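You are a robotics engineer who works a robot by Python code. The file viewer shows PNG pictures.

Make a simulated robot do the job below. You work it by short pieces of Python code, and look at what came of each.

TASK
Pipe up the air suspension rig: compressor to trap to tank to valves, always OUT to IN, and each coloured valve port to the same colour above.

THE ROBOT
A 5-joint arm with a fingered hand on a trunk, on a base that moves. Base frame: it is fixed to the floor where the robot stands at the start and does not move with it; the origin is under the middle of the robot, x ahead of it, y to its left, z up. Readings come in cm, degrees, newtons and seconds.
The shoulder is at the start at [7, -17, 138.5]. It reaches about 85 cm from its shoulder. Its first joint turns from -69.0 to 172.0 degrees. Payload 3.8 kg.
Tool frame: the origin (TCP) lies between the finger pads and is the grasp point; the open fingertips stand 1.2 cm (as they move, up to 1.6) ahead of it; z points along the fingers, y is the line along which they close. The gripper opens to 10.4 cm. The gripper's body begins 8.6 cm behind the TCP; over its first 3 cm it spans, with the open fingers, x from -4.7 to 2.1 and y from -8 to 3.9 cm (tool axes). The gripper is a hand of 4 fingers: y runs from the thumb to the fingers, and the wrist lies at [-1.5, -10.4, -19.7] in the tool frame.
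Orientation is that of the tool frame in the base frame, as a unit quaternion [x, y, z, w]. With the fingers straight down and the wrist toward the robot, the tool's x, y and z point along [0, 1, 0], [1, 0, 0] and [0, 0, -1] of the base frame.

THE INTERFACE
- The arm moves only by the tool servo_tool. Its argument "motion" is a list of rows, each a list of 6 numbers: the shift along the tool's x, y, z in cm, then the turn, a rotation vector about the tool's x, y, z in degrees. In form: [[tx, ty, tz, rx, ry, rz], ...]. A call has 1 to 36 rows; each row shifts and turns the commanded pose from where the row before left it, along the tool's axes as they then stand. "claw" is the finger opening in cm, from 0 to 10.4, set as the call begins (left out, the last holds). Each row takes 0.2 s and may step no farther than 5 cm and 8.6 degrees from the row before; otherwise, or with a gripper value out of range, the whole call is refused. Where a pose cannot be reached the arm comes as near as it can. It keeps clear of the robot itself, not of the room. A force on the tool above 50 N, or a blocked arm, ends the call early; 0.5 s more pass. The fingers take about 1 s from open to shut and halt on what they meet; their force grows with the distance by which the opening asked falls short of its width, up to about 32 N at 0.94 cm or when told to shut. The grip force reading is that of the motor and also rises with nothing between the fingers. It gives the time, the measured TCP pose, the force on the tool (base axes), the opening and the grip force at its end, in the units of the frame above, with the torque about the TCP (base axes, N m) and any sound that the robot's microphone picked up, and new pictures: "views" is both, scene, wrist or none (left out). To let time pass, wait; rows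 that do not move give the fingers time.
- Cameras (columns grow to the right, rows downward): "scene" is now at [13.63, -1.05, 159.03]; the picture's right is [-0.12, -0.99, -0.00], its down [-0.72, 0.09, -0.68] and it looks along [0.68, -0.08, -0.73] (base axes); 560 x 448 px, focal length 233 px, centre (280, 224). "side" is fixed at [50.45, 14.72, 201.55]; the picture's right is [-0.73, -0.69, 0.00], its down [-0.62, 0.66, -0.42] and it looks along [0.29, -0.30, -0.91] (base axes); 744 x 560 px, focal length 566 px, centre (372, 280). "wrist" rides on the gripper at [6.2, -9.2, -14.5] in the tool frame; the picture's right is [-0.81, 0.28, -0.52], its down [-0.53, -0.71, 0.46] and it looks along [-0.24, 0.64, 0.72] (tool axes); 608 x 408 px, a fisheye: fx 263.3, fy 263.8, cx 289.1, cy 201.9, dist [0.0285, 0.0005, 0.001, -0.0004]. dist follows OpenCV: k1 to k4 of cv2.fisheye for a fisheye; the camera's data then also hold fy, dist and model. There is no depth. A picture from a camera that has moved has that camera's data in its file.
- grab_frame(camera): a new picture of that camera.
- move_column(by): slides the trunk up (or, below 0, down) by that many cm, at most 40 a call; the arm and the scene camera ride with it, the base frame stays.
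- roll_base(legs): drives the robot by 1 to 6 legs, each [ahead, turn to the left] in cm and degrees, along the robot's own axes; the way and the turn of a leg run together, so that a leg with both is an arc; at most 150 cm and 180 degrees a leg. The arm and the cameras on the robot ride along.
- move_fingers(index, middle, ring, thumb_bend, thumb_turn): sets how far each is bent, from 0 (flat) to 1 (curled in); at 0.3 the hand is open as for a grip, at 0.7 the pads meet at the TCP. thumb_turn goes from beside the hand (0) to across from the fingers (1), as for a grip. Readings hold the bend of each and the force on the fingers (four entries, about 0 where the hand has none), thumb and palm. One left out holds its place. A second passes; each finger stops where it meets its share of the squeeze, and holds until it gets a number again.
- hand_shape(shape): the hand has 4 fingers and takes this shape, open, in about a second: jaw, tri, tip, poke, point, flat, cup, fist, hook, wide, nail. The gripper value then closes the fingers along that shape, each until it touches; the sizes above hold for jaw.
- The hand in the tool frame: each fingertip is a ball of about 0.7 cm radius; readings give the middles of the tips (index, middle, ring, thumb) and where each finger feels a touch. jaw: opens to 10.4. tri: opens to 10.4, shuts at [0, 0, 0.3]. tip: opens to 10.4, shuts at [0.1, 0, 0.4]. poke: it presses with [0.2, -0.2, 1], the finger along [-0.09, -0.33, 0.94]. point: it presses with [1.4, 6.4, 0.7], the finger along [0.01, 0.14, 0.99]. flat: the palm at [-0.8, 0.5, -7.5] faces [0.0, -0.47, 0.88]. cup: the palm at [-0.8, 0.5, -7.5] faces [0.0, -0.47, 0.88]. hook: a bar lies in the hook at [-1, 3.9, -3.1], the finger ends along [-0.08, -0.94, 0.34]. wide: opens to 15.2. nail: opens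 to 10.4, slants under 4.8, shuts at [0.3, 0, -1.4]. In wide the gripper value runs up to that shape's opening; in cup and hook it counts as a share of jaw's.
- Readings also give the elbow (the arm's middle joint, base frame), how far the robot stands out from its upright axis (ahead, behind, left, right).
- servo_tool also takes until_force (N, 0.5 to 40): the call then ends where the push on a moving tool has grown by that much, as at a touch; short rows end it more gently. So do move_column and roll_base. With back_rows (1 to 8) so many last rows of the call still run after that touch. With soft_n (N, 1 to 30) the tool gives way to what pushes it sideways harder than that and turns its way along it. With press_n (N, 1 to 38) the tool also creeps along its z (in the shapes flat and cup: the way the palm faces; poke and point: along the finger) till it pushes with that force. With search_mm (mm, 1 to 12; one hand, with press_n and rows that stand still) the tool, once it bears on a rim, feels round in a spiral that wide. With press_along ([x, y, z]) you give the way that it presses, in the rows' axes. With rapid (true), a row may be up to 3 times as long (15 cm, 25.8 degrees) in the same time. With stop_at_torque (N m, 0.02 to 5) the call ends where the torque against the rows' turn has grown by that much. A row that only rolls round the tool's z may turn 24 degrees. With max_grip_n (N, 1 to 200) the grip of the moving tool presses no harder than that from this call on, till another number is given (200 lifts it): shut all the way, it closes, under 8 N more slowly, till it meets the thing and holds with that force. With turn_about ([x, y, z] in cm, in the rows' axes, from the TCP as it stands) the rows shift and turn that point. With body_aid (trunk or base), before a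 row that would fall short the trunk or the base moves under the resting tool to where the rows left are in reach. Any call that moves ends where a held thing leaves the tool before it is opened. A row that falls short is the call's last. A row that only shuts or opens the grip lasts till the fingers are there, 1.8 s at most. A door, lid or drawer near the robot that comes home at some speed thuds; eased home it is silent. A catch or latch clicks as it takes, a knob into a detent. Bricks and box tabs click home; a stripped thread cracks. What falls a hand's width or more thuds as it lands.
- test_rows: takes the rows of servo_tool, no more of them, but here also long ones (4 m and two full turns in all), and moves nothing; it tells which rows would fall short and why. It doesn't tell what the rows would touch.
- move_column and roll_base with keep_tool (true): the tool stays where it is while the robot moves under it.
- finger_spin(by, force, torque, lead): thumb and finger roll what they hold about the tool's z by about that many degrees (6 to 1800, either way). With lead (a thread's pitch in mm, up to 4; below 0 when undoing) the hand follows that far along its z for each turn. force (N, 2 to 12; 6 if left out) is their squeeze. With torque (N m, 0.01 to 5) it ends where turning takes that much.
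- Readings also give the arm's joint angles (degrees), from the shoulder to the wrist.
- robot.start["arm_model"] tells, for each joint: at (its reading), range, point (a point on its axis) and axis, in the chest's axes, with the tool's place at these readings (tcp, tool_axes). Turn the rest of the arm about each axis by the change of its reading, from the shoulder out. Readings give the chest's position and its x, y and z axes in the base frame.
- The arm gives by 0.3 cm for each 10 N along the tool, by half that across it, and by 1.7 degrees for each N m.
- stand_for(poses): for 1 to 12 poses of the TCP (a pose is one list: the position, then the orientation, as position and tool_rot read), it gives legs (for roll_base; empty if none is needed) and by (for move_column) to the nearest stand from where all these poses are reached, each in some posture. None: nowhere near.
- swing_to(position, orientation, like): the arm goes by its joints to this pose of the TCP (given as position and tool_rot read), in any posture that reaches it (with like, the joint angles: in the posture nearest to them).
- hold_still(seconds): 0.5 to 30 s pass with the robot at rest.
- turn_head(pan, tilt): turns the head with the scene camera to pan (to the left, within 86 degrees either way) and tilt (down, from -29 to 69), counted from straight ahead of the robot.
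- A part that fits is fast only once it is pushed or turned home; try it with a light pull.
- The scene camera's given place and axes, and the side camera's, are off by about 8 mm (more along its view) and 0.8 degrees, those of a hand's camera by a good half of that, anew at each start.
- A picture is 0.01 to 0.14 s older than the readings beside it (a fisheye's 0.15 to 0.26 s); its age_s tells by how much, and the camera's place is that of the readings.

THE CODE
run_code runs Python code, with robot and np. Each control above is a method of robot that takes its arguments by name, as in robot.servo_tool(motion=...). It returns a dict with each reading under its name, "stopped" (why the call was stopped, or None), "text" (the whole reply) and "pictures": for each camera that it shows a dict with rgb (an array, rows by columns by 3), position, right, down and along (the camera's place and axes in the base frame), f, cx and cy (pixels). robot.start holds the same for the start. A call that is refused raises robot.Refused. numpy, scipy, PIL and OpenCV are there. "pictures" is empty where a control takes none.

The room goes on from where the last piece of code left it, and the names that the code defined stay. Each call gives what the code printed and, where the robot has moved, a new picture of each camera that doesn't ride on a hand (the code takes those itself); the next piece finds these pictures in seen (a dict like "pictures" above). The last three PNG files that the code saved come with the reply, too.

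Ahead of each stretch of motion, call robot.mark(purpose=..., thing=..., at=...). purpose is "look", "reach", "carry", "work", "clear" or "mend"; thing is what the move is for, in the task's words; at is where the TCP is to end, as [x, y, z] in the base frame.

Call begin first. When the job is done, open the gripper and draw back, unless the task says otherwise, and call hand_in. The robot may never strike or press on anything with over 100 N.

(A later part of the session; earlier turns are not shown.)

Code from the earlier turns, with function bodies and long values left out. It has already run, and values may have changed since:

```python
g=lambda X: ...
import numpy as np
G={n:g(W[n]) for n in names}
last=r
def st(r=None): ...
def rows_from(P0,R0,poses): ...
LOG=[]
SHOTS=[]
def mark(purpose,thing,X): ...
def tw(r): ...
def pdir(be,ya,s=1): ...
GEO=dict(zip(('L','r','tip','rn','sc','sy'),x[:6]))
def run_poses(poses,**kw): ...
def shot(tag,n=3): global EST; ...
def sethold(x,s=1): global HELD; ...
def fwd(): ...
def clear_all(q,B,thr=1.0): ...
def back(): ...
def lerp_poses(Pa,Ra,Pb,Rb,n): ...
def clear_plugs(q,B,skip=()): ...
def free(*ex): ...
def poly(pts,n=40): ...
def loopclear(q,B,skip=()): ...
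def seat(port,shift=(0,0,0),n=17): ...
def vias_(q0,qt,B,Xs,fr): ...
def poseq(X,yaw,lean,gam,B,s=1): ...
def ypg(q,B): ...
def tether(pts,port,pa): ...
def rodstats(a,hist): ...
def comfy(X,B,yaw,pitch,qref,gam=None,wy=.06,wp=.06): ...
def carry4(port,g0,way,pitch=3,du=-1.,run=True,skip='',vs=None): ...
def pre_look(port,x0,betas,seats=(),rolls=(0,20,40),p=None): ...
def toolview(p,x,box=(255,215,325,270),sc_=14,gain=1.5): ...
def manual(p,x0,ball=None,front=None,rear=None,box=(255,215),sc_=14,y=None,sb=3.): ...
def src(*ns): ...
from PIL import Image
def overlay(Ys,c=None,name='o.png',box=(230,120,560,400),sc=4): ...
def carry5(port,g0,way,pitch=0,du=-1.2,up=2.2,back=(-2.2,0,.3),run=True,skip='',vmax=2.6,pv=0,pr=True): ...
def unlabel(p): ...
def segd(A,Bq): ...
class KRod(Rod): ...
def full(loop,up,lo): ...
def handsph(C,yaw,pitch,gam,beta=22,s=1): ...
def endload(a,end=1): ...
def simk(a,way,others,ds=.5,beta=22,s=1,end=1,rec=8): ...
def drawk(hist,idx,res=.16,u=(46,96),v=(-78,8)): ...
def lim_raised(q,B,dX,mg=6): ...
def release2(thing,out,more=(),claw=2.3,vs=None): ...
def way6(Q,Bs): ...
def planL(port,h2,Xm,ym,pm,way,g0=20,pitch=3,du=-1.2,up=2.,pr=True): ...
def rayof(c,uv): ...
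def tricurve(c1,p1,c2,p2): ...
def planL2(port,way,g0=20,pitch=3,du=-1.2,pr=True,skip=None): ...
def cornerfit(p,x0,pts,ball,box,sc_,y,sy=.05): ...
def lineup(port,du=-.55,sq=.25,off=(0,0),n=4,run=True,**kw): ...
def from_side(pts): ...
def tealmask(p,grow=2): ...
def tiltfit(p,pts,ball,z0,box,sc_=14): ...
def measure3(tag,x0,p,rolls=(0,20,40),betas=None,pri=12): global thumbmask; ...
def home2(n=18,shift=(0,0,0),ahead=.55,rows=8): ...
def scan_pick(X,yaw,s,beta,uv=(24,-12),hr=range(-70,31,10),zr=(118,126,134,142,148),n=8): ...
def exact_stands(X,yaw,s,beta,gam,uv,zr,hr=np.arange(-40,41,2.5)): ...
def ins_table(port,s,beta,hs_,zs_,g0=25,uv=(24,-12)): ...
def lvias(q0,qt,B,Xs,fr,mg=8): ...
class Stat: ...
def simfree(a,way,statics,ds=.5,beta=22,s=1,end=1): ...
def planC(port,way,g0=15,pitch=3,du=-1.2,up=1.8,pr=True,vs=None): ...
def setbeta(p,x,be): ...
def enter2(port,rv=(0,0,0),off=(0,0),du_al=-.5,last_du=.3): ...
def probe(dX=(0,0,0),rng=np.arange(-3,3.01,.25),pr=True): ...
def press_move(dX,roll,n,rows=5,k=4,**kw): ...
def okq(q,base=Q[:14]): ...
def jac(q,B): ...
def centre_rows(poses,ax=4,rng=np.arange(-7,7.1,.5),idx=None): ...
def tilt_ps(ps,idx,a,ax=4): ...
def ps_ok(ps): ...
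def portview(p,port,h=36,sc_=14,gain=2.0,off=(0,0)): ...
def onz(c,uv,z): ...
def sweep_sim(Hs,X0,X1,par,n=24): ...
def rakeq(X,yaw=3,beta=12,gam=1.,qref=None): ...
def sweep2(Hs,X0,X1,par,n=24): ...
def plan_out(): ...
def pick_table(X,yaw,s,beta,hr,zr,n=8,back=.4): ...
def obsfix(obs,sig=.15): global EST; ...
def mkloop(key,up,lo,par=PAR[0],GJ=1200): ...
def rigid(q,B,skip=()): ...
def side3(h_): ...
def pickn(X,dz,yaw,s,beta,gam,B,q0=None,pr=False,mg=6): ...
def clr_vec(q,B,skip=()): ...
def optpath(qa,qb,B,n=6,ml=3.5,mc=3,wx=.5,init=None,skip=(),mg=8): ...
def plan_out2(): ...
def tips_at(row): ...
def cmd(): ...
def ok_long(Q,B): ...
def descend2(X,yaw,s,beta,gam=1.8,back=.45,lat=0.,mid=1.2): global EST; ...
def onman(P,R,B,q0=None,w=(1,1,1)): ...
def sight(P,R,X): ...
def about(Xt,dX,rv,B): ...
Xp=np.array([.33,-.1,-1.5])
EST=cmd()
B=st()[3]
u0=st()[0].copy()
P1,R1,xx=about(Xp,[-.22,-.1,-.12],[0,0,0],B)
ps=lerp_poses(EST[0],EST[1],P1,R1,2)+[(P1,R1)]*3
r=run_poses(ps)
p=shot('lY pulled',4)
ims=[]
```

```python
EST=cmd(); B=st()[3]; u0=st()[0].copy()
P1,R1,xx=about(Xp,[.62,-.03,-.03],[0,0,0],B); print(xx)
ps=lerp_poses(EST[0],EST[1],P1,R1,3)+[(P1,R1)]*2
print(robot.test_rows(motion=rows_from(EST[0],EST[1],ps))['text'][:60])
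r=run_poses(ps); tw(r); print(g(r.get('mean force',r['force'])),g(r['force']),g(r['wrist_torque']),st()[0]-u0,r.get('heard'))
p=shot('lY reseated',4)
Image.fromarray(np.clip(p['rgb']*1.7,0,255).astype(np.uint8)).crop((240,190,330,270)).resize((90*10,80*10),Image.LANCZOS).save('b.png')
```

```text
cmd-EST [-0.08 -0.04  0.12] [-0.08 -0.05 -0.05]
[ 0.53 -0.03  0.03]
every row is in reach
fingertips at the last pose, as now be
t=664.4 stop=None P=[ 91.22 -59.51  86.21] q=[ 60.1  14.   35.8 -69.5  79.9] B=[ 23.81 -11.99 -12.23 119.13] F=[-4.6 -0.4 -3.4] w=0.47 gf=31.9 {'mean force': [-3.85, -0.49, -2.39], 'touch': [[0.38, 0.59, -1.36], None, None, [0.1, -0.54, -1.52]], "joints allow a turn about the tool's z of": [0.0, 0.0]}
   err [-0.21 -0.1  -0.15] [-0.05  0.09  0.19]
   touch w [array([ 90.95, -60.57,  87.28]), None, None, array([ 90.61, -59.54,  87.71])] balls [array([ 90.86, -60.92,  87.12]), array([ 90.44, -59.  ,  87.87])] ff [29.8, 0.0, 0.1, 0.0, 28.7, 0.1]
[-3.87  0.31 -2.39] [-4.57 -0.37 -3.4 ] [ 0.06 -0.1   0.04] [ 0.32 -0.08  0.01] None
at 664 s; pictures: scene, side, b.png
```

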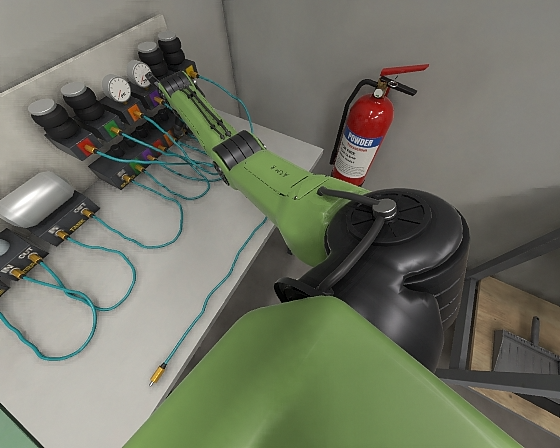

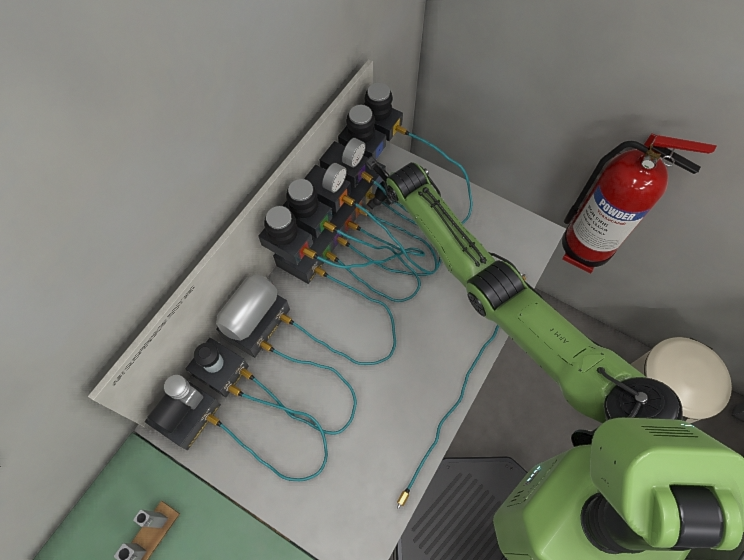

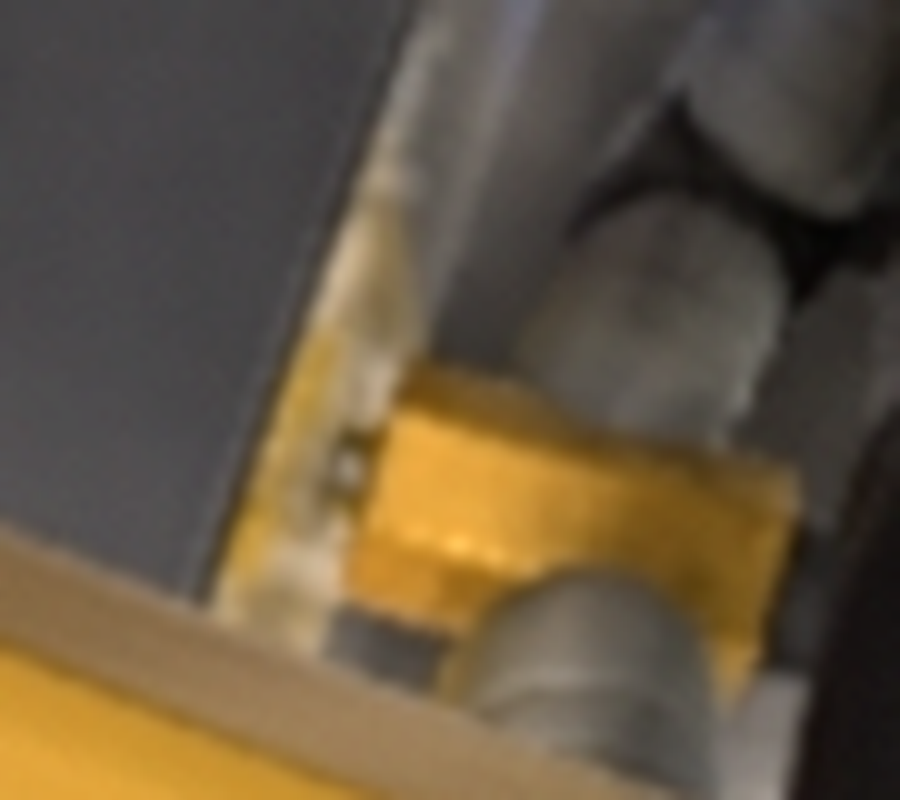

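```python
mark('mend','yellow hose plug, drawn 2 mm out by the test pull',[91.5,-59.45,86.2])
EST=cmd(); B=st()[3]; u0=st()[0].copy()
P1,R1,xx=about(Xp,[0,.1,.05],[0,0,0],B); print(xx)
ps=lerp_poses(EST[0],EST[1],P1,R1,2)+[(P1,R1)]*7
print(robot.test_rows(motion=rows_from(EST[0],EST[1],ps))['text'][:60])
r=run_poses(ps,press_n=18,press_along=fwd(),max_grip_n=200); tw(r); print(g(r.get('mean force',r['force'])),g(r['force']),g(r['wrist_torque']),st()[0]-u0,r.get('heard'))
p=shot('lY 18N again',6)
Image.fromarray(np.clip(p['rgb']*1.7,0,255).astype(np.uint8)).crop((240,190,330,270)).resize((90*10,80*10),Image.LANCZOS).save('b.png')
for r_ in LOG:
    F=g(r_.get('mean force',r_['force']))
    if F[0]>3 and g(r_['position'])[0]>89: print(round(r_['time_s']),g(r_['position']).round(2),F.round(1),g(r_['force']).round(1))
```

```text
cmd-EST [0.15 0.05 0.11] [-0.02 -0.02 -0.07]
[ 0.65 -0.04  0.04]
every row is in reach
fingertips at the last pose, as now be
t=666.4 stop=None P=[ 91.66 -59.68  86.22] q=[ 63.5  13.9  28.5 -65.8  80.1] B=[ 23.71 -12.02 -12.2  119.18] F=[-19.3  -2.2  -2.6] w=0.51 gf=31.8 {'mean force': [-15.41, -5.57, -3.24], 'touch': [[0.34, 0.67, -1.37], None, None, [-0.19, -0.47, -1.67]], "joints allow a turn about the tool's z of": [0.0, 0.0]}
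   err [ 0.2  -0.43 -0.19] [ 0.46 -0.28 -0.43]
   touch w [array([ 91.34, -60.84,  87.22]), None, None, array([ 90.72, -59.8 ,  87.68])] balls [array([ 91.35, -61.15,  87.18]), array([ 90.52, -59.3 ,  87.85])] ff [29.7, 0.1, 0.1, 0.1, 31.0, 0.1]
[-16.22  -2.3   -3.24] [-19.26  -2.21  -2.6 ] [ 0.06 -0.44 -0.07] [ 0.44 -0.17  0.01] None
276 [ 91.48 -37.28  86.89] [ 3.7 -2.7 -5.8] [ 6.3 -1.5 -6.3]
663 [ 90.89 -59.43  86.2 ] [ 9.  -0.2 -2.1] [ 8.5 -0.3 -2. ]
at 666 s; pictures: scene, side, b.png
```

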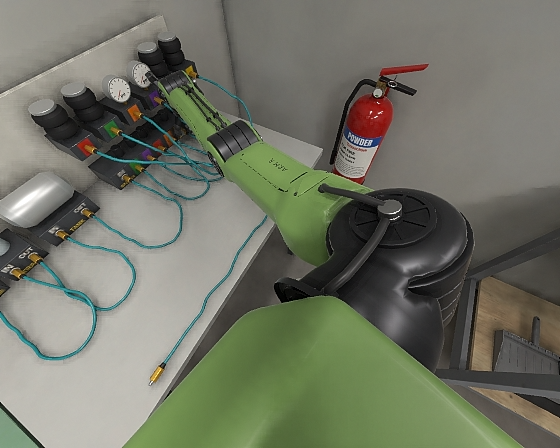

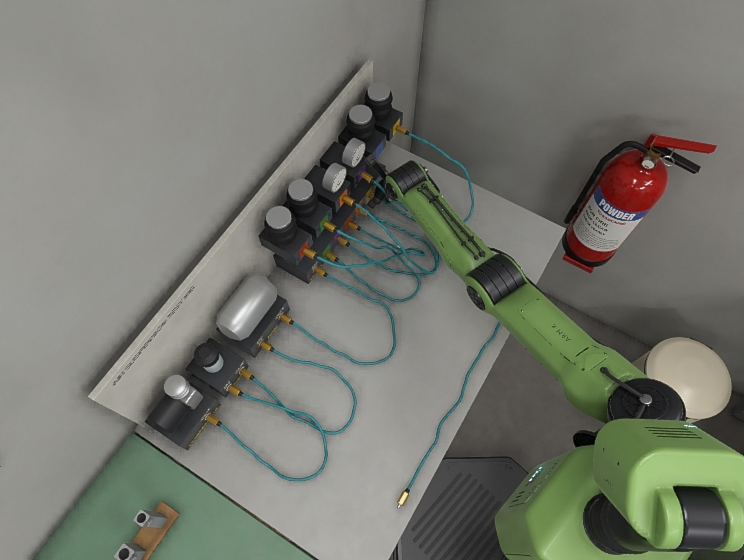

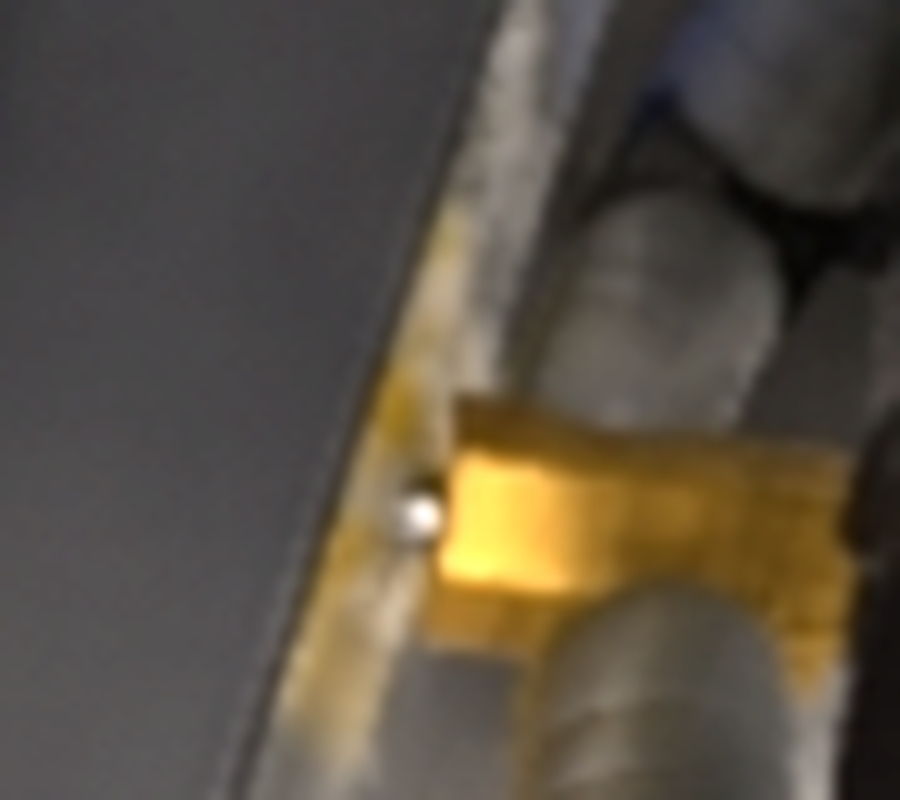

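```python
Image.fromarray(np.clip(p['rgb']*1.7,0,255).astype(np.uint8)).crop((250,200,340,280)).resize((90*13,80*13),Image.LANCZOS).save('b.png')
pts3=[(458,397),(455,455),(440,580),(425,640),(855,452),(820,702)]
for b0,y0 in ((15,-15),(25,-12),(35,-6)):
    x=cornerfit(p,np.r_[.3,-.13,-1.65,b0,y0,30],pts3,None,(240,190),10,-.1,.04)
    d=EST[1]@pdir(x[3],x[4],1); print(d,'S',EST[0]+EST[1]@(x[:3]+pdir(x[3],x[4],1)*(GEO['tip']-.25))-G['lY'])
x=cornerfit(p,np.r_[.3,-.13,-1.65,25,-12,30],pts3,None,(240,190),10,-.1,.04)
Image.fromarray(toolview(p,x,box=(250,200,340,280),sc_=13,gain=1.9)).save('a.png')
Image.fromarray(np.clip(p['rgb']*1.3,0,255).astype(np.uint8)).resize((1216,816)).save('c.png')
print(last['finger forces'],last['fingertips'],last['touch'],clear_all(st()[2],st()[3],.9),clear_plugs(st()[2],st()[3]))
```

```text
cornerfit [  0.12  -0.08  -1.83  22.28 -12.83  35.4 ] cost 1.8 sd [0.03 0.04 0.06 1.7  1.14 2.58]
[0.97 0.18 0.17] S [ 0.47 -0.13  0.52]
   cornerfit [  0.12  -0.08  -1.83  22.28 -12.83  35.4 ] cost 1.8 sd [0.03 0.04 0.06 1.7  1.14 2.58]
[0.97 0.18 0.17] S [ 0.47 -0.13  0.52]
   cornerfit [ 0.13 -0.08 -1.8  33.84 -5.66 28.51] cost 2.8 sd [0.03 0.04 0.06 2.18 1.53 3.03]
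[ 0.99  0.14 -0.06] S [ 0.53 -0.2   0.05]
   cornerfit [  0.12  -0.08  -1.83  22.28 -12.83  35.4 ] cost 1.8 sd [0.03 0.04 0.06 1.7  1.14 2.58]
[29.7, 0.1, 0.1, 0.1, 31.0, 0.1] [[0.39, 0.97, -1.44], [-0.76, -0.18, -5.8], [-2.45, -0.37, -6.64], [-0.38, -1.0, -1.72]] [[0.34, 0.67, -1.37], None, None, [-0.19, -0.47, -1.67]] [(1, 9, 0.72), (2, 9, 0.28), (7, 0, 0.8), (9, 9, 0.48), (17, 13, 0.1)] (-0.54, 'uP', [-1.5, -6.5, -15.0])
at 666 s; pictures: b.png, a.png, c.png
```

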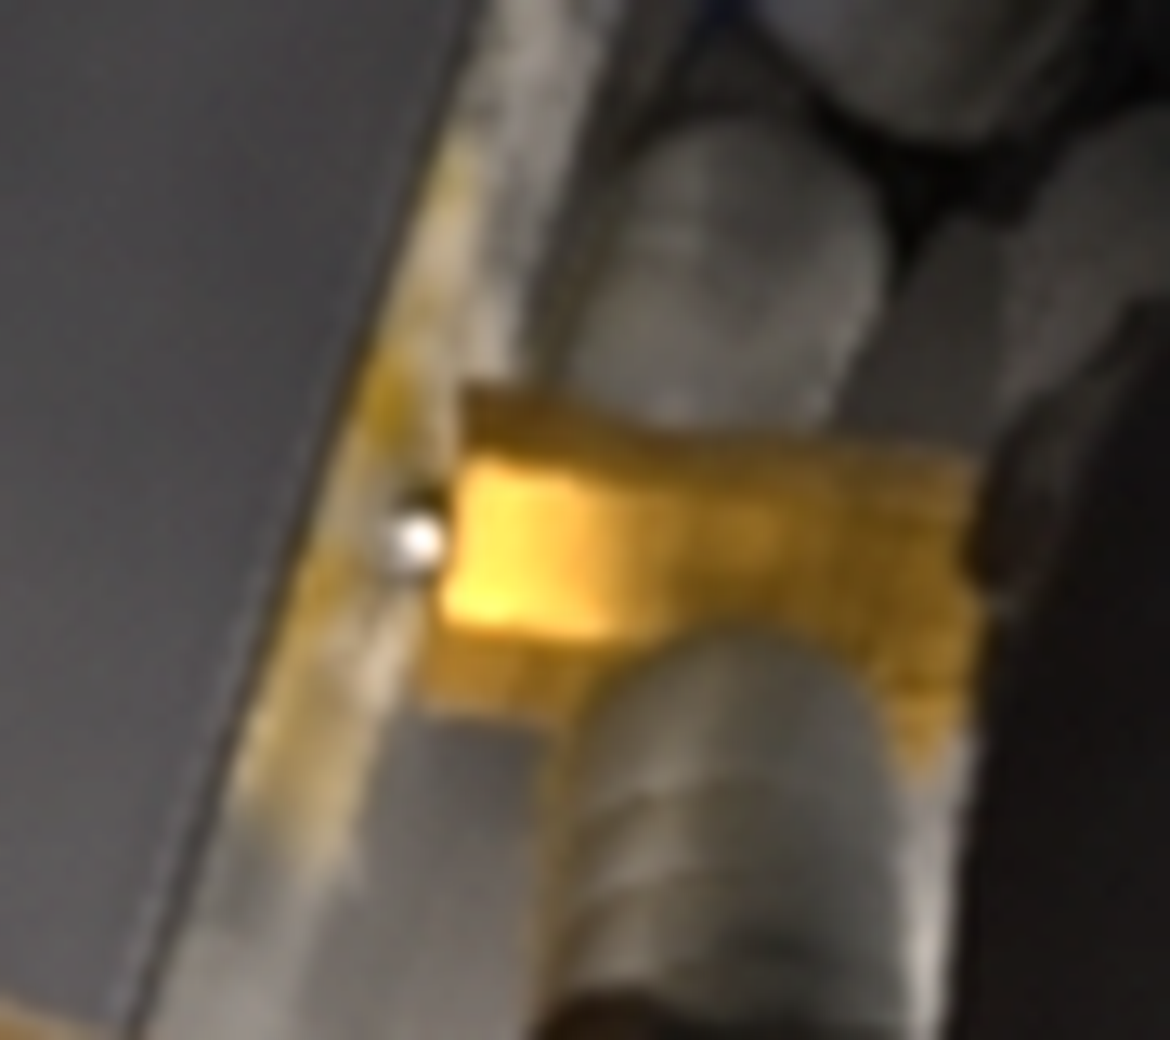

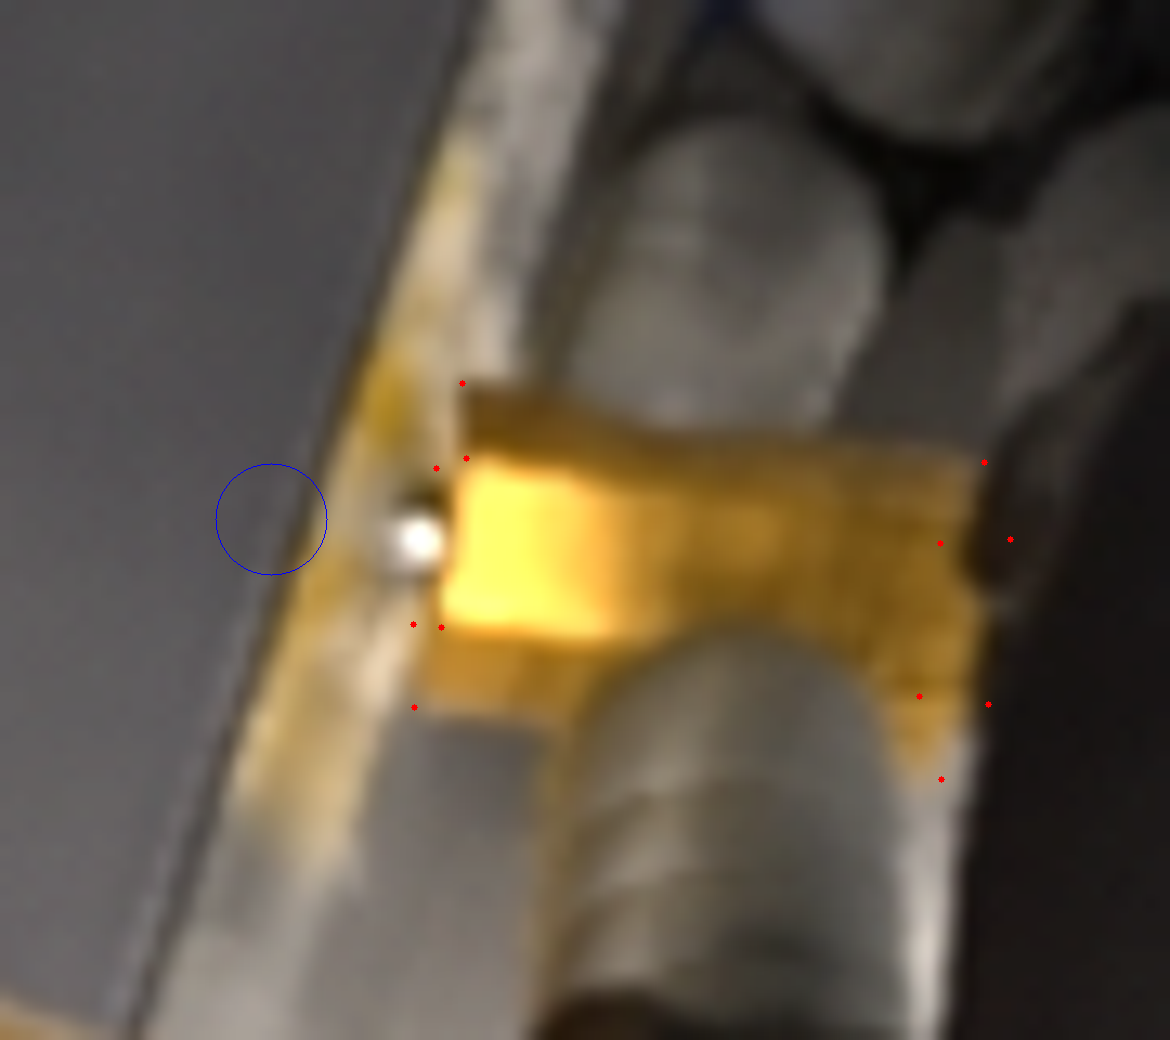

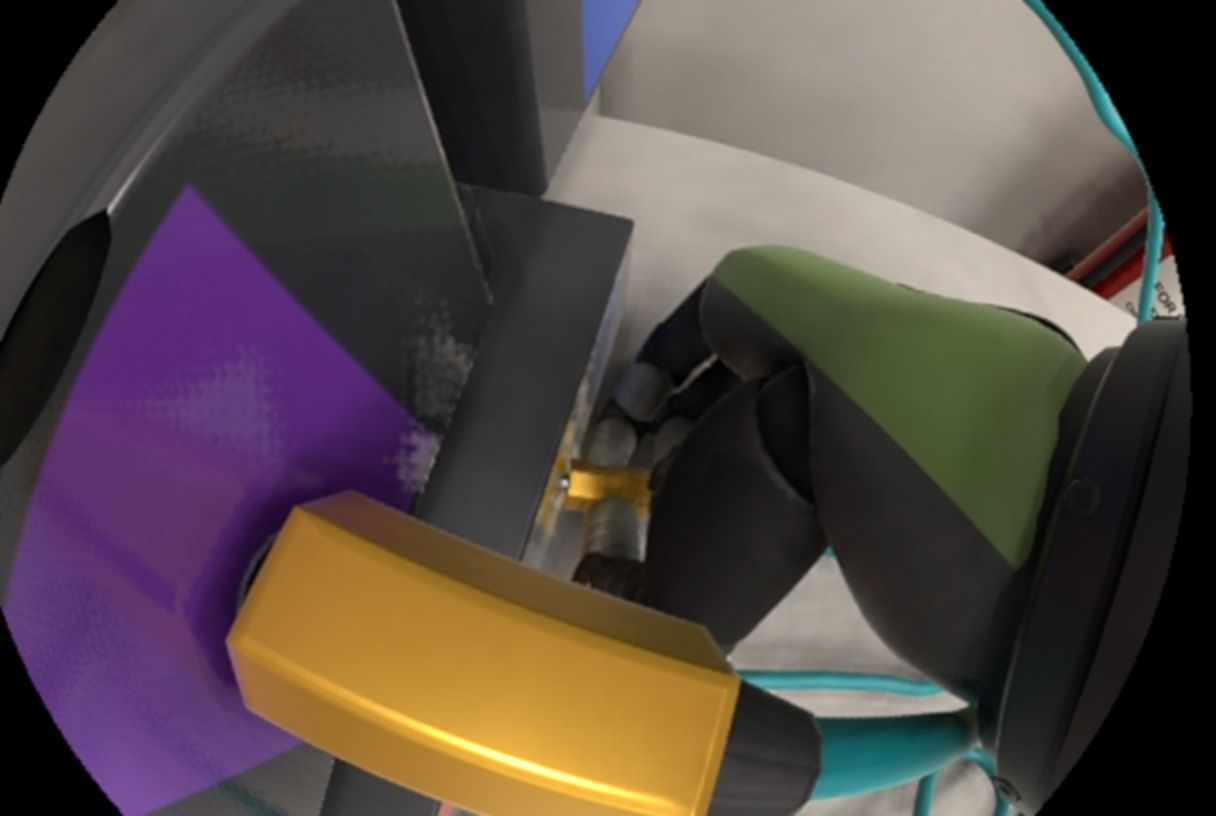

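```python
EST=cmd(); B=st()[3]; u0=st()[0].copy()
P1,R1,xx=about(Xp,[-.85,0,0],[0,0,0],B); print(xx)
ps=lerp_poses(EST[0],EST[1],P1,R1,3)+[(P1,R1)]*1
print(robot.test_rows(motion=rows_from(EST[0],EST[1],ps))['text'][:60])
r=run_poses(ps); tw(r); F=g(r['force']); print(F,g(r['wrist_torque']),st()[0]-u0,r.get('heard'))
assert -8<F[0]<4
EST=cmd(); B=st()[3]
P1,R1,xx=about(Xp,[-.55+min(0,F[0])*.055,0,0],[0,0,0],B); print(xx)
ps=[(EST[0],EST[1])]*3+lerp_poses(EST[0],EST[1],P1,R1,4)+[(P1,R1)]*1
print(robot.test_rows(motion=rows_from(EST[0],EST[1],ps))['text'][:60])
r=run_poses(ps,max_grip_n=6); tw(r); F=g(r['force']); print(F,g(r['wrist_torque']),st()[0]-u0,r.get('heard'),r['fingertips'])
p=shot('lY regrip',6)
Image.fromarray(np.clip(p['rgb']*1.7,0,255).astype(np.uint8)).crop((240,190,330,270)).resize((90*13,80*13),Image.LANCZOS).save('b.png')
```

```text
cmd-EST [0.6  0.39 0.17] [-0.46  0.23  0.38]
[ 0.11 -0.01  0.01]
every row is in reach
fingertips at the last pose, as now be
t=667.3 stop=None P=[ 91.48 -59.45  86.06] q=[ 61.3  14.   33.7 -68.9  80.4] B=[ 24.04 -12.27 -12.14 119.17] F=[-3.6 -6.6 -3.7] w=0.5 gf=31.6 {'touch': [[0.39, 0.66, -1.41], None, None, [-0.15, -0.6, -1.58]], "joints allow a turn about the tool's z of": [0.0, 0.0]}
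   err [ 0.02 -0.19 -0.32] [ 0.07  0.28 -0.41]
   touch w [array([ 91.2 , -60.61,  87.13]), None, None, array([ 90.63, -59.42,  87.53])] balls [array([ 91.29, -60.91,  86.96]), array([ 90.53, -59.02,  87.77])] ff [33.4, 0.0, 0.0, 0.1, 30.4, 0.0]
[-3.63 -6.6  -3.7 ] [ 0.16 -0.06 -0.07] [-0.18  0.23 -0.16] None
   cmd-EST [-0.03  0.1   0.11] [-0.04 -0.1   0.15]
[-1.    0.05 -0.05]
every row is in reach
fingertips at the last pose, as now be
t=669.1 stop=None P=[ 90.95 -59.45  86.48] q=[ 58.3  14.3  40.1 -72.   80.2] B=[ 24.27 -12.12 -12.13 119.35] F=[ 6.1 -2.3 -0.5] w=0.68 gf=6.2 {'touch': [[0.33, 0.69, -1.34], None, None, [0.06, -0.7, -1.54]], "joints allow a turn about the tool's z of": [0.0, 0.0]}
   err [ 0.27 -0.2   0.1 ] [0.16 0.27 0.  ]
   touch w [array([ 90.65, -60.6 ,  87.47]), None, None, array([ 90.3 , -59.33,  88.04])] balls [array([ 90.8 , -61.03,  87.36]), array([ 90.43, -58.79,  88.24])] ff [7.1, 0.0, 0.1, 0.1, 5.7, 0.0]
[ 6.06 -2.29 -0.5 ] [0.07 0.08 0.01] [-0.71  0.23  0.26] None [[0.48, 1.14, -1.33], [-0.74, -0.18, -5.88], [-2.45, -0.37, -6.64], [0.17, -1.27, -1.47]]
at 669 s; pictures: scene, side, b.png
```

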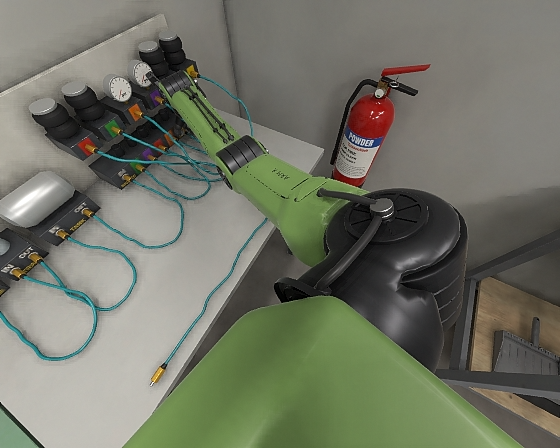

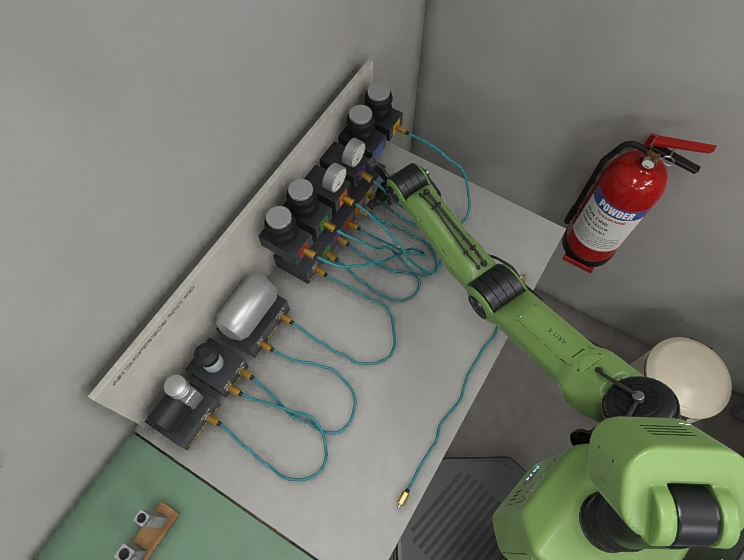

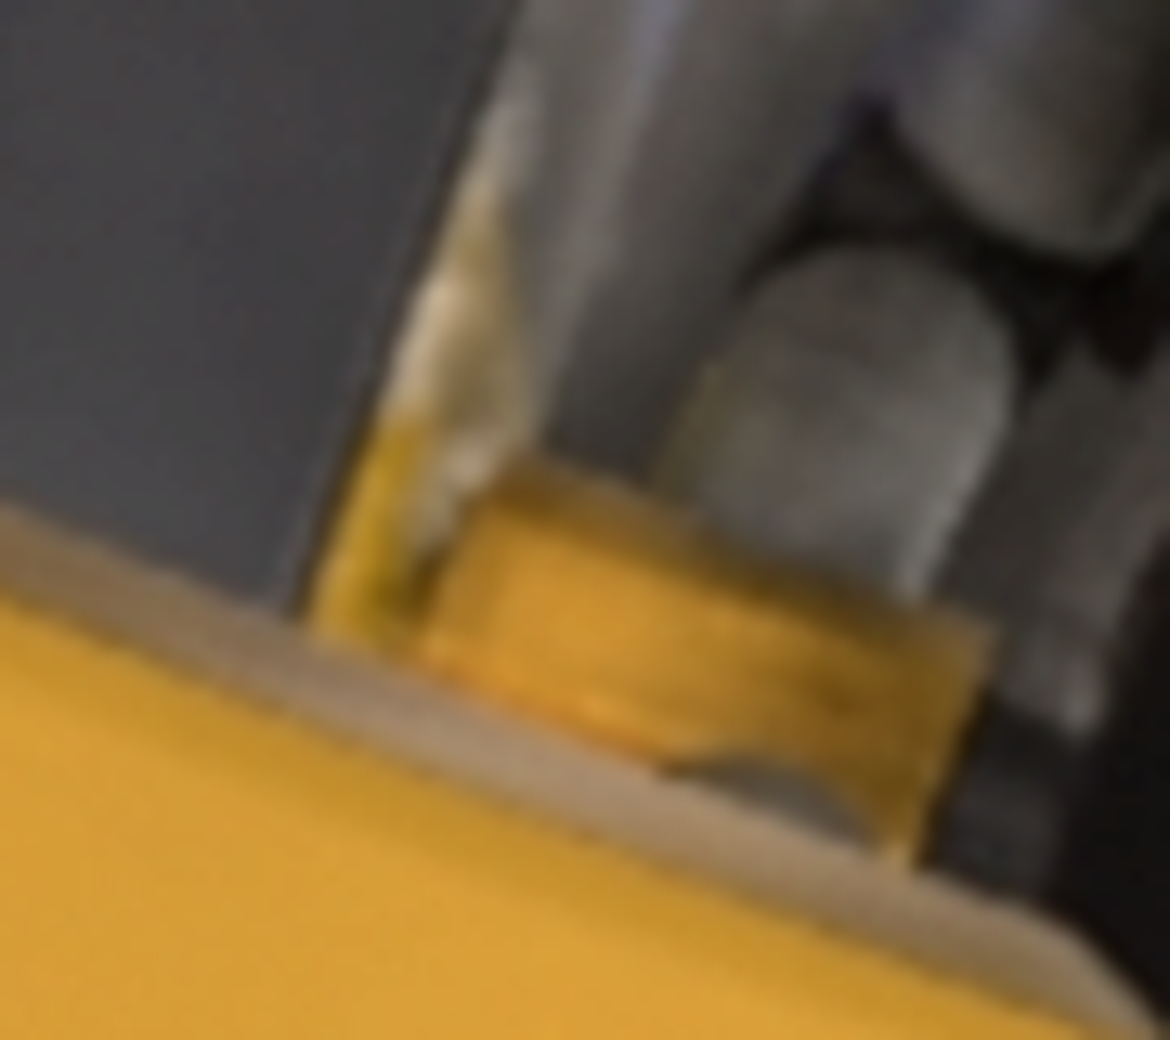

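```python
Image.fromarray(np.clip(p['rgb']*2.3,0,255).astype(np.uint8)).crop((255,210,330,265)).resize((75*15,55*15),Image.LANCZOS).save('b.png')
pts3=[(527,450),(478,500),(422,655),(1002,632),(987,688),(912,865)]
for b0,y0 in ((15,-5),(25,5),(35,10),(20,8)):
    x=cornerfit(p,np.r_[.6,-.1,-1.55,b0,y0,30],pts3,None,(240,190),13,-.07,.04)
    d=EST[1]@pdir(x[3],x[4],1); print(d,'S',EST[0]+EST[1]@(x[:3]+pdir(x[3],x[4],1)*(GEO['tip']-.25))-G['lY'])
x=cornerfit(p,np.r_[.6,-.1,-1.55,27,6,30],pts3,None,(240,190),13,-.07,.04)
Image.fromarray(toolview(p,x,box=(240,190,330,270),sc_=13,gain=1.9)).save('a.png')
```

```text
cornerfit [ 0.56 -0.04 -1.39 24.08  2.68 32.97] cost 2.7 sd [0.03 0.04 0.06 1.61 1.23 2.16]
[ 1.   -0.05  0.03] S [ 0.24 -0.17  0.26]
   cornerfit [ 0.56 -0.04 -1.39 24.08  2.68 32.97] cost 2.7 sd [0.03 0.04 0.06 1.61 1.23 2.16]
[ 1.   -0.05  0.03] S [ 0.24 -0.17  0.26]
   cornerfit [ 0.56 -0.04 -1.39 24.08  2.68 32.97] cost 2.7 sd [0.03 0.04 0.06 1.61 1.23 2.16]
[ 1.   -0.05  0.03] S [ 0.24 -0.17  0.26]
   cornerfit [ 0.65 -0.03 -1.56 20.1   5.23 13.88] cost 10.0 sd [0.03 0.04 0.06 1.53 0.95 1.68]
[ 0.99 -0.12  0.08] S [ 0.23 -0.39  0.53]
   cornerfit [ 0.56 -0.04 -1.39 24.08  2.68 32.97] cost 2.7 sd [0.03 0.04 0.06 1.61 1.23 2.16]
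at 669 s; pictures: b.png, a.png
```

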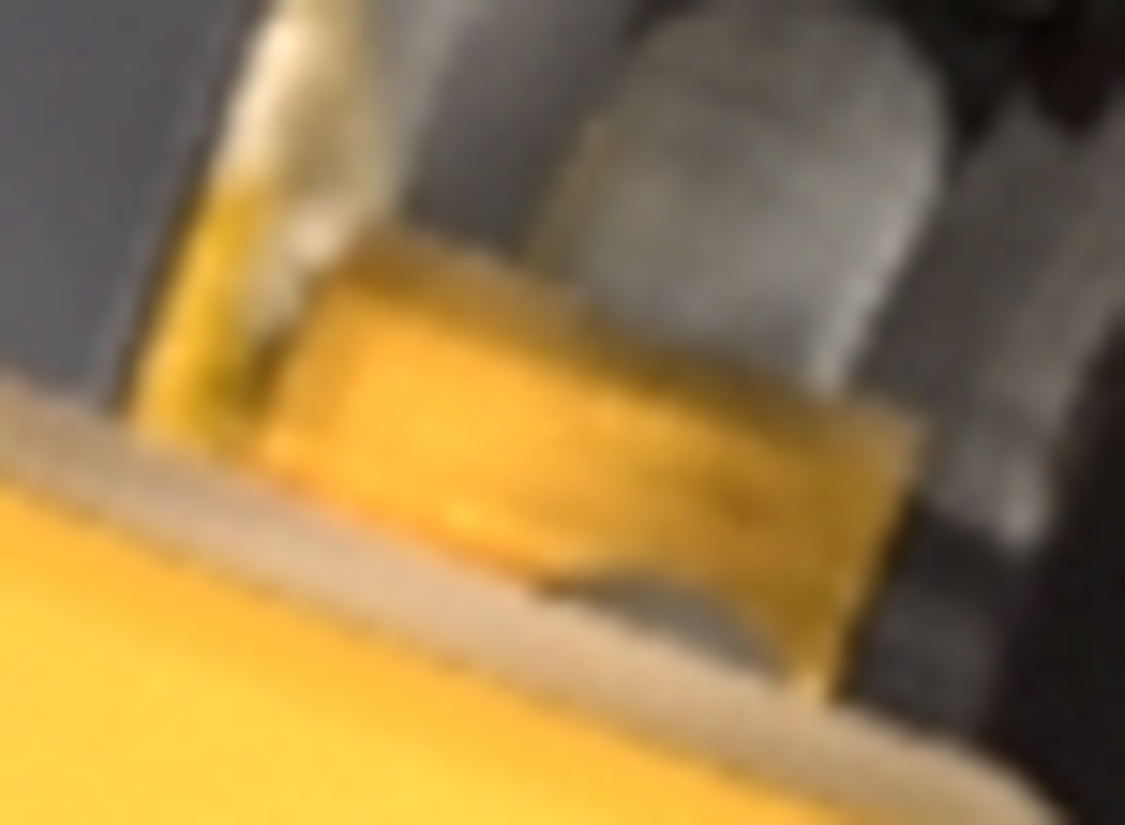

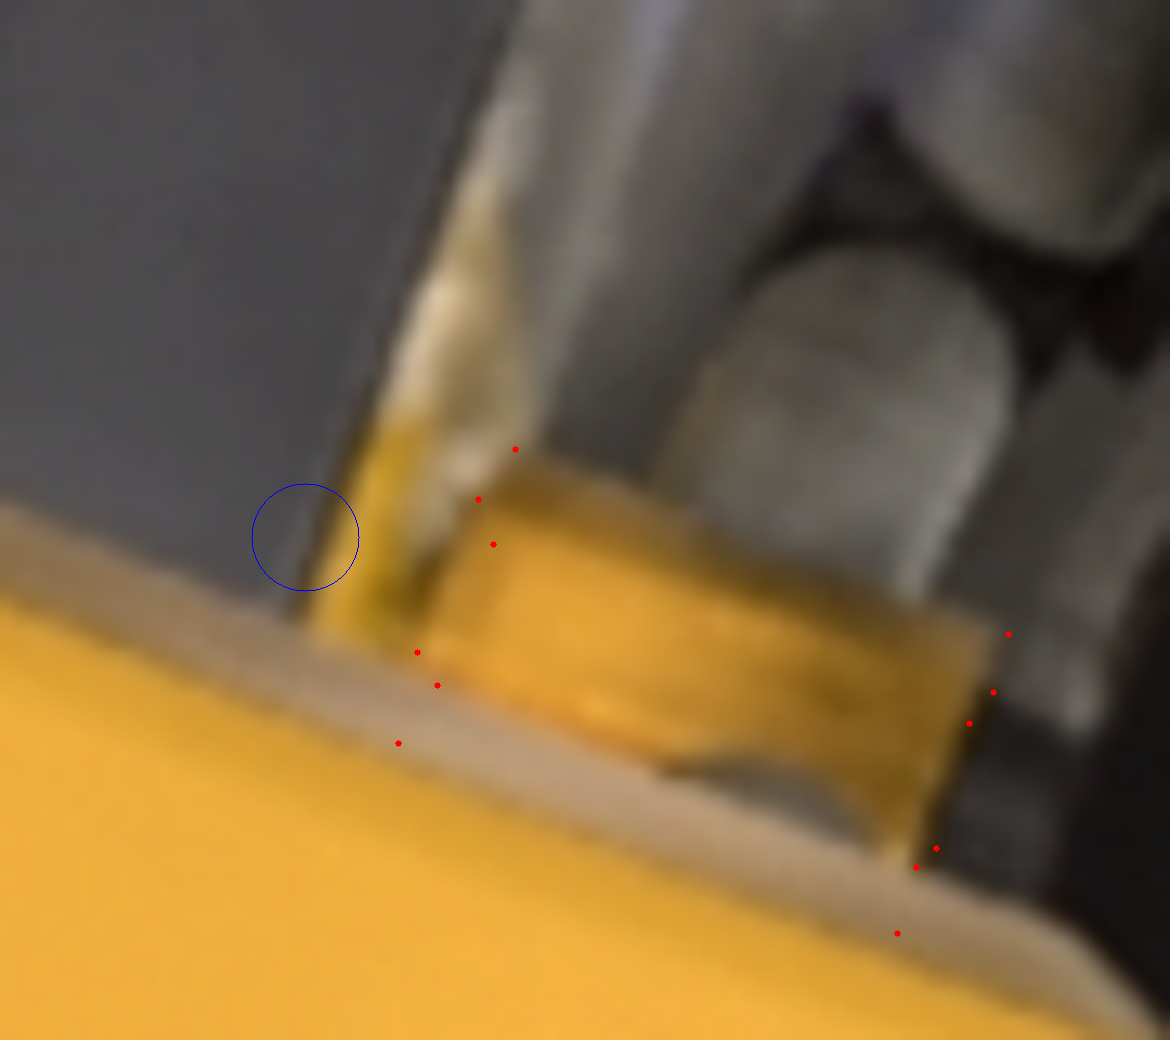

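```python
sethold(x,1)
EST=cmd(); B=st()[3]; u0=st()[0].copy()
P1,R1,xx=about(Xp,[.2,-.02,-.05],[0,0,0],B)
r=run_poses(lerp_poses(EST[0],EST[1],P1,R1,3),max_grip_n=200); print(g(r['force']),r['fingertips'],r['grasp_force'])
EST=cmd(); B=st()[3]
P1,R1,xx=about(Xp,[0,.25,.27],[0,0,0],B); print(xx)
ps=lerp_poses(EST[0],EST[1],P1,R1,3)+[(P1,R1)]*5
print(robot.test_rows(motion=rows_from(EST[0],EST[1],ps))['text'][:60])
r=run_poses(ps,press_n=16,press_along=fwd(),max_grip_n=200); tw(r); print(g(r.get('mean force',r['force'])),g(r['force']),g(r['wrist_torque']),st()[0]-u0,r.get('heard'))
p=shot('lY 16N third',6)
Image.fromarray(np.clip(p['rgb']*1.7,0,255).astype(np.uint8)).crop((240,190,330,270)).resize((90*13,80*13),Image.LANCZOS).save('b.png')
```

```text
cmd-EST [-0.14  0.09  0.06] [-0.06 -0.14  0.03]
t=670.0 stop=None P=[ 91.   -59.61  86.25] q=[ 58.1  14.2  40.3 -71.8  80.2] B=[ 24.29 -12.16 -12.19 119.35] F=[ 5.7 -2.7 -2.1] w=0.5 gf=31.6 {'touch': [[0.42, 0.63, -1.17], None, None, [0.21, -0.61, -1.27]], "joints allow a turn about the tool's z of": [0.0, 0.0]}
   err [ 0.13 -0.35 -0.14] [-0.    0.06  0.02]
[ 5.66 -2.72 -2.1 ] [[0.35, 1.02, -1.33], [-0.82, -0.22, -5.81], [-2.53, -0.43, -6.51], [0.15, -1.13, -1.58]] 31.6
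   cmd-EST [0.02 0.08 0.07] [-0.02 -0.02  0.  ]
[ 0.2  -0.01  0.01]
every row is in reach
fingertips at the last pose, as now be
t=670.7 stop=None P=[ 91.3  -59.72  86.26] q=[ 60.6  14.   35.  -69.1  80.2] B=[ 23.9  -12.06 -12.28 119.2 ] F=[-10.8  -3.2  -3.1] w=0.43 gf=32.1 {'touch': [[0.39, 0.68, -1.13], None, None, [0.04, -0.61, -1.26]], 'out of reach, approached as far as the arm can': 'row 2 (row 2: the arm is stretched; short by 0.0 cm and 0.0 degrees)', "joints allow a turn about the tool's z of": [0.0, 0.0]}
   err [ 0.37 -0.68 -0.42] [ 0.68 -0.15 -0.17]
   touch w [array([ 91.14, -60.8 ,  87.1 ]), None, None, array([ 90.76, -59.59,  87.54])] balls [array([ 91.01, -61.14,  87.03]), array([ 90.34, -59.26,  87.94])] ff [33.7, 0.1, 0.1, 0.0, 27.9, 0.1]
[-10.77  -3.16  -3.1 ] [-10.77  -3.16  -3.1 ] [ 0.04 -0.18 -0.07] [ 0.35 -0.27 -0.22] None
at 671 s; pictures: scene, side, b.png
```

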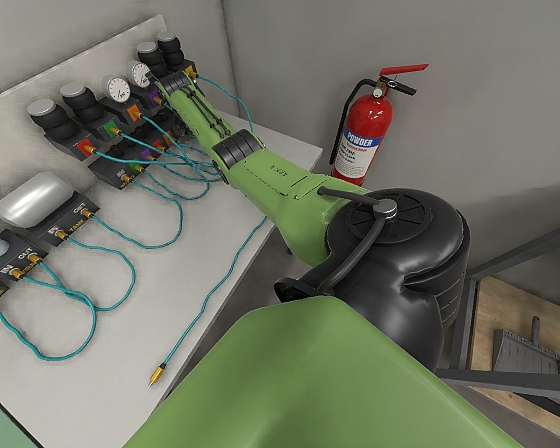

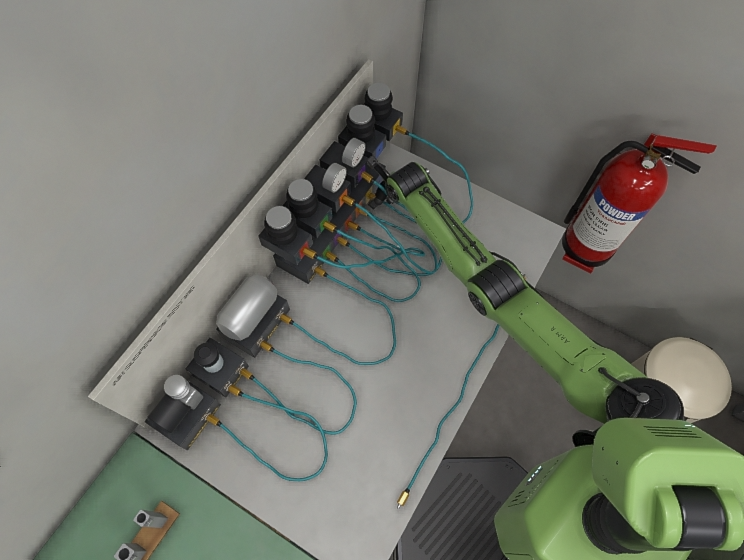

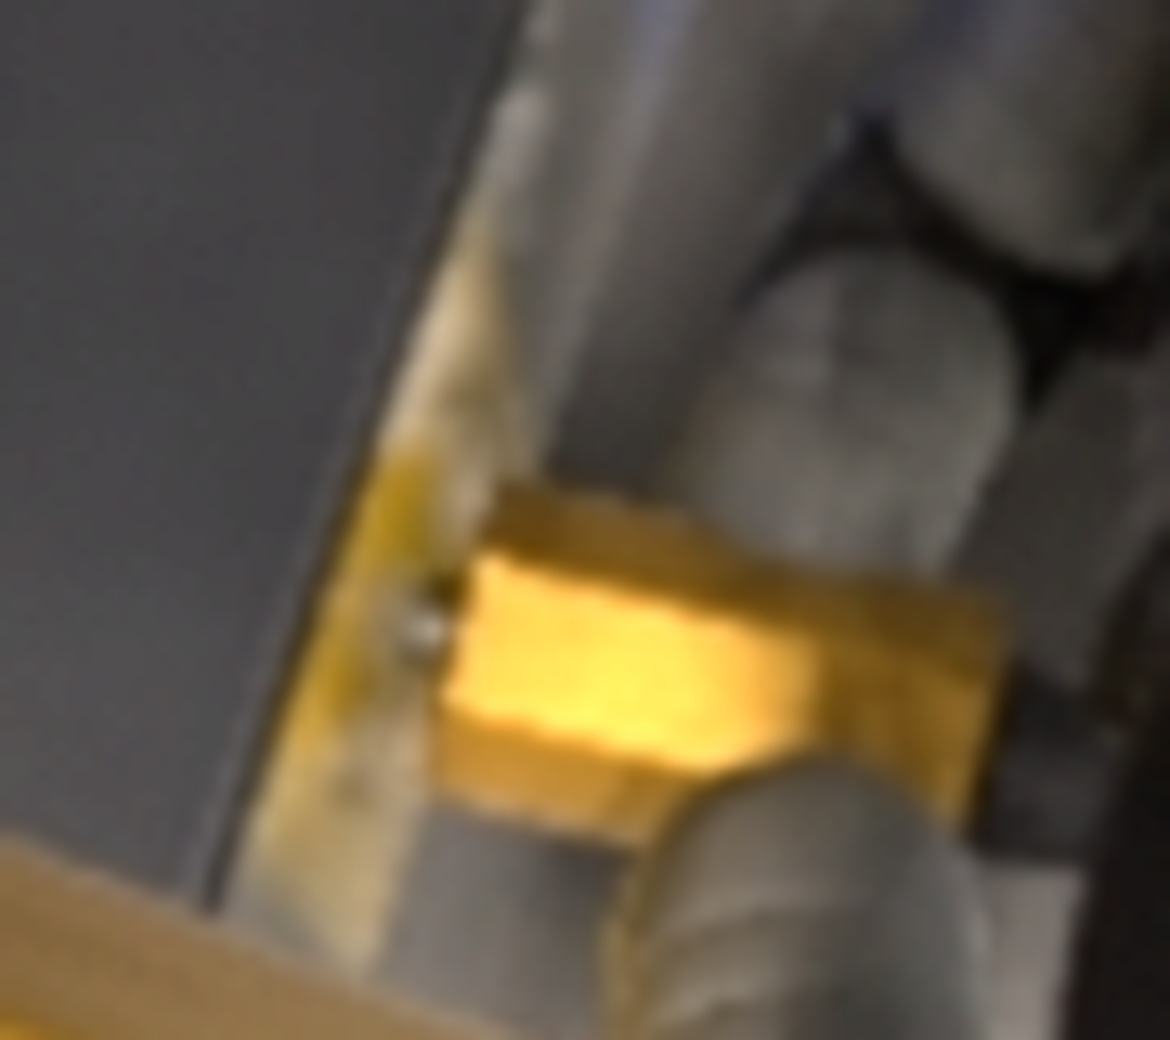

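```python
pts3=[(503,480),(480,553),(445,710),(428,790),(1008,590),(1003,672),(968,830)]
for b0,y0 in ((15,-8),(25,-5),(35,0),(30,-3)):
    x=cornerfit(p,np.r_[.6,-.1,-1.4,b0,y0,30],pts3,None,(240,190),13,-.07,.04)
    d=EST[1]@pdir(x[3],x[4],1); print(d,'S',EST[0]+EST[1]@(x[:3]+pdir(x[3],x[4],1)*(GEO['tip']-.25))-G['lY'])
x=cornerfit(p,np.r_[.6,-.1,-1.4,25,-5,30],pts3,None,(240,190),13,-.07,.04)
Image.fromarray(toolview(p,x,box=(240,190,330,270),sc_=13,gain=1.9)).save('a.png')
EST=cmd()
for dX in ([0,0,0],[0,.3,0],[.3,.3,0],[.6,.3,0]): probe(dX,np.arange(-3,3.01,.25))
```

```text
cornerfit [  0.52  -0.05  -1.45  26.42  -5.47 -30.3 ] cost 2.3 sd [0.03 0.04 0.06 1.54 1.17 2.06]
[0.99 0.09 0.05] S [ 0.62 -0.23  0.2 ]
   cornerfit [ 0.52 -0.05 -1.45 26.42 -5.47 29.7 ] cost 2.3 sd [0.03 0.04 0.06 1.54 1.17 2.06]
[0.99 0.09 0.05] S [ 0.62 -0.23  0.2 ]
   cornerfit [ 0.52 -0.05 -1.45 26.42 -5.47 29.7 ] cost 2.3 sd [0.03 0.04 0.06 1.54 1.17 2.06]
[0.99 0.09 0.05] S [ 0.62 -0.23  0.2 ]
   cornerfit [ 0.52 -0.05 -1.45 26.42 -5.47 29.7 ] cost 2.3 sd [0.03 0.04 0.06 1.54 1.17 2.06]
[0.99 0.09 0.05] S [ 0.62 -0.23  0.2 ]
   cornerfit [ 0.52 -0.05 -1.45 26.42 -5.47 29.7 ] cost 2.3 sd [0.03 0.04 0.06 1.54 1.17 2.06]
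   cmd-EST [0.62 0.49 0.28] [-0.7   0.2   0.16]
[0, 0, 0] ok from -2.25 to 3.0 ...xxxxxxxxxxxxxxxxxxxxxx
[0, 0.3, 0] ok from -0.5 to 3.0 ..........xxxxxxxxxxxxxxx
[0.3, 0.3, 0] ok from -0.25 to 3.0 ...........xxxxxxxxxxxxxx
[0.6, 0.3, 0] ok from 0.25 to 3.0 .............xxxxxxxxxxxx
at 671 s; pictures: scene, side, a.png
```

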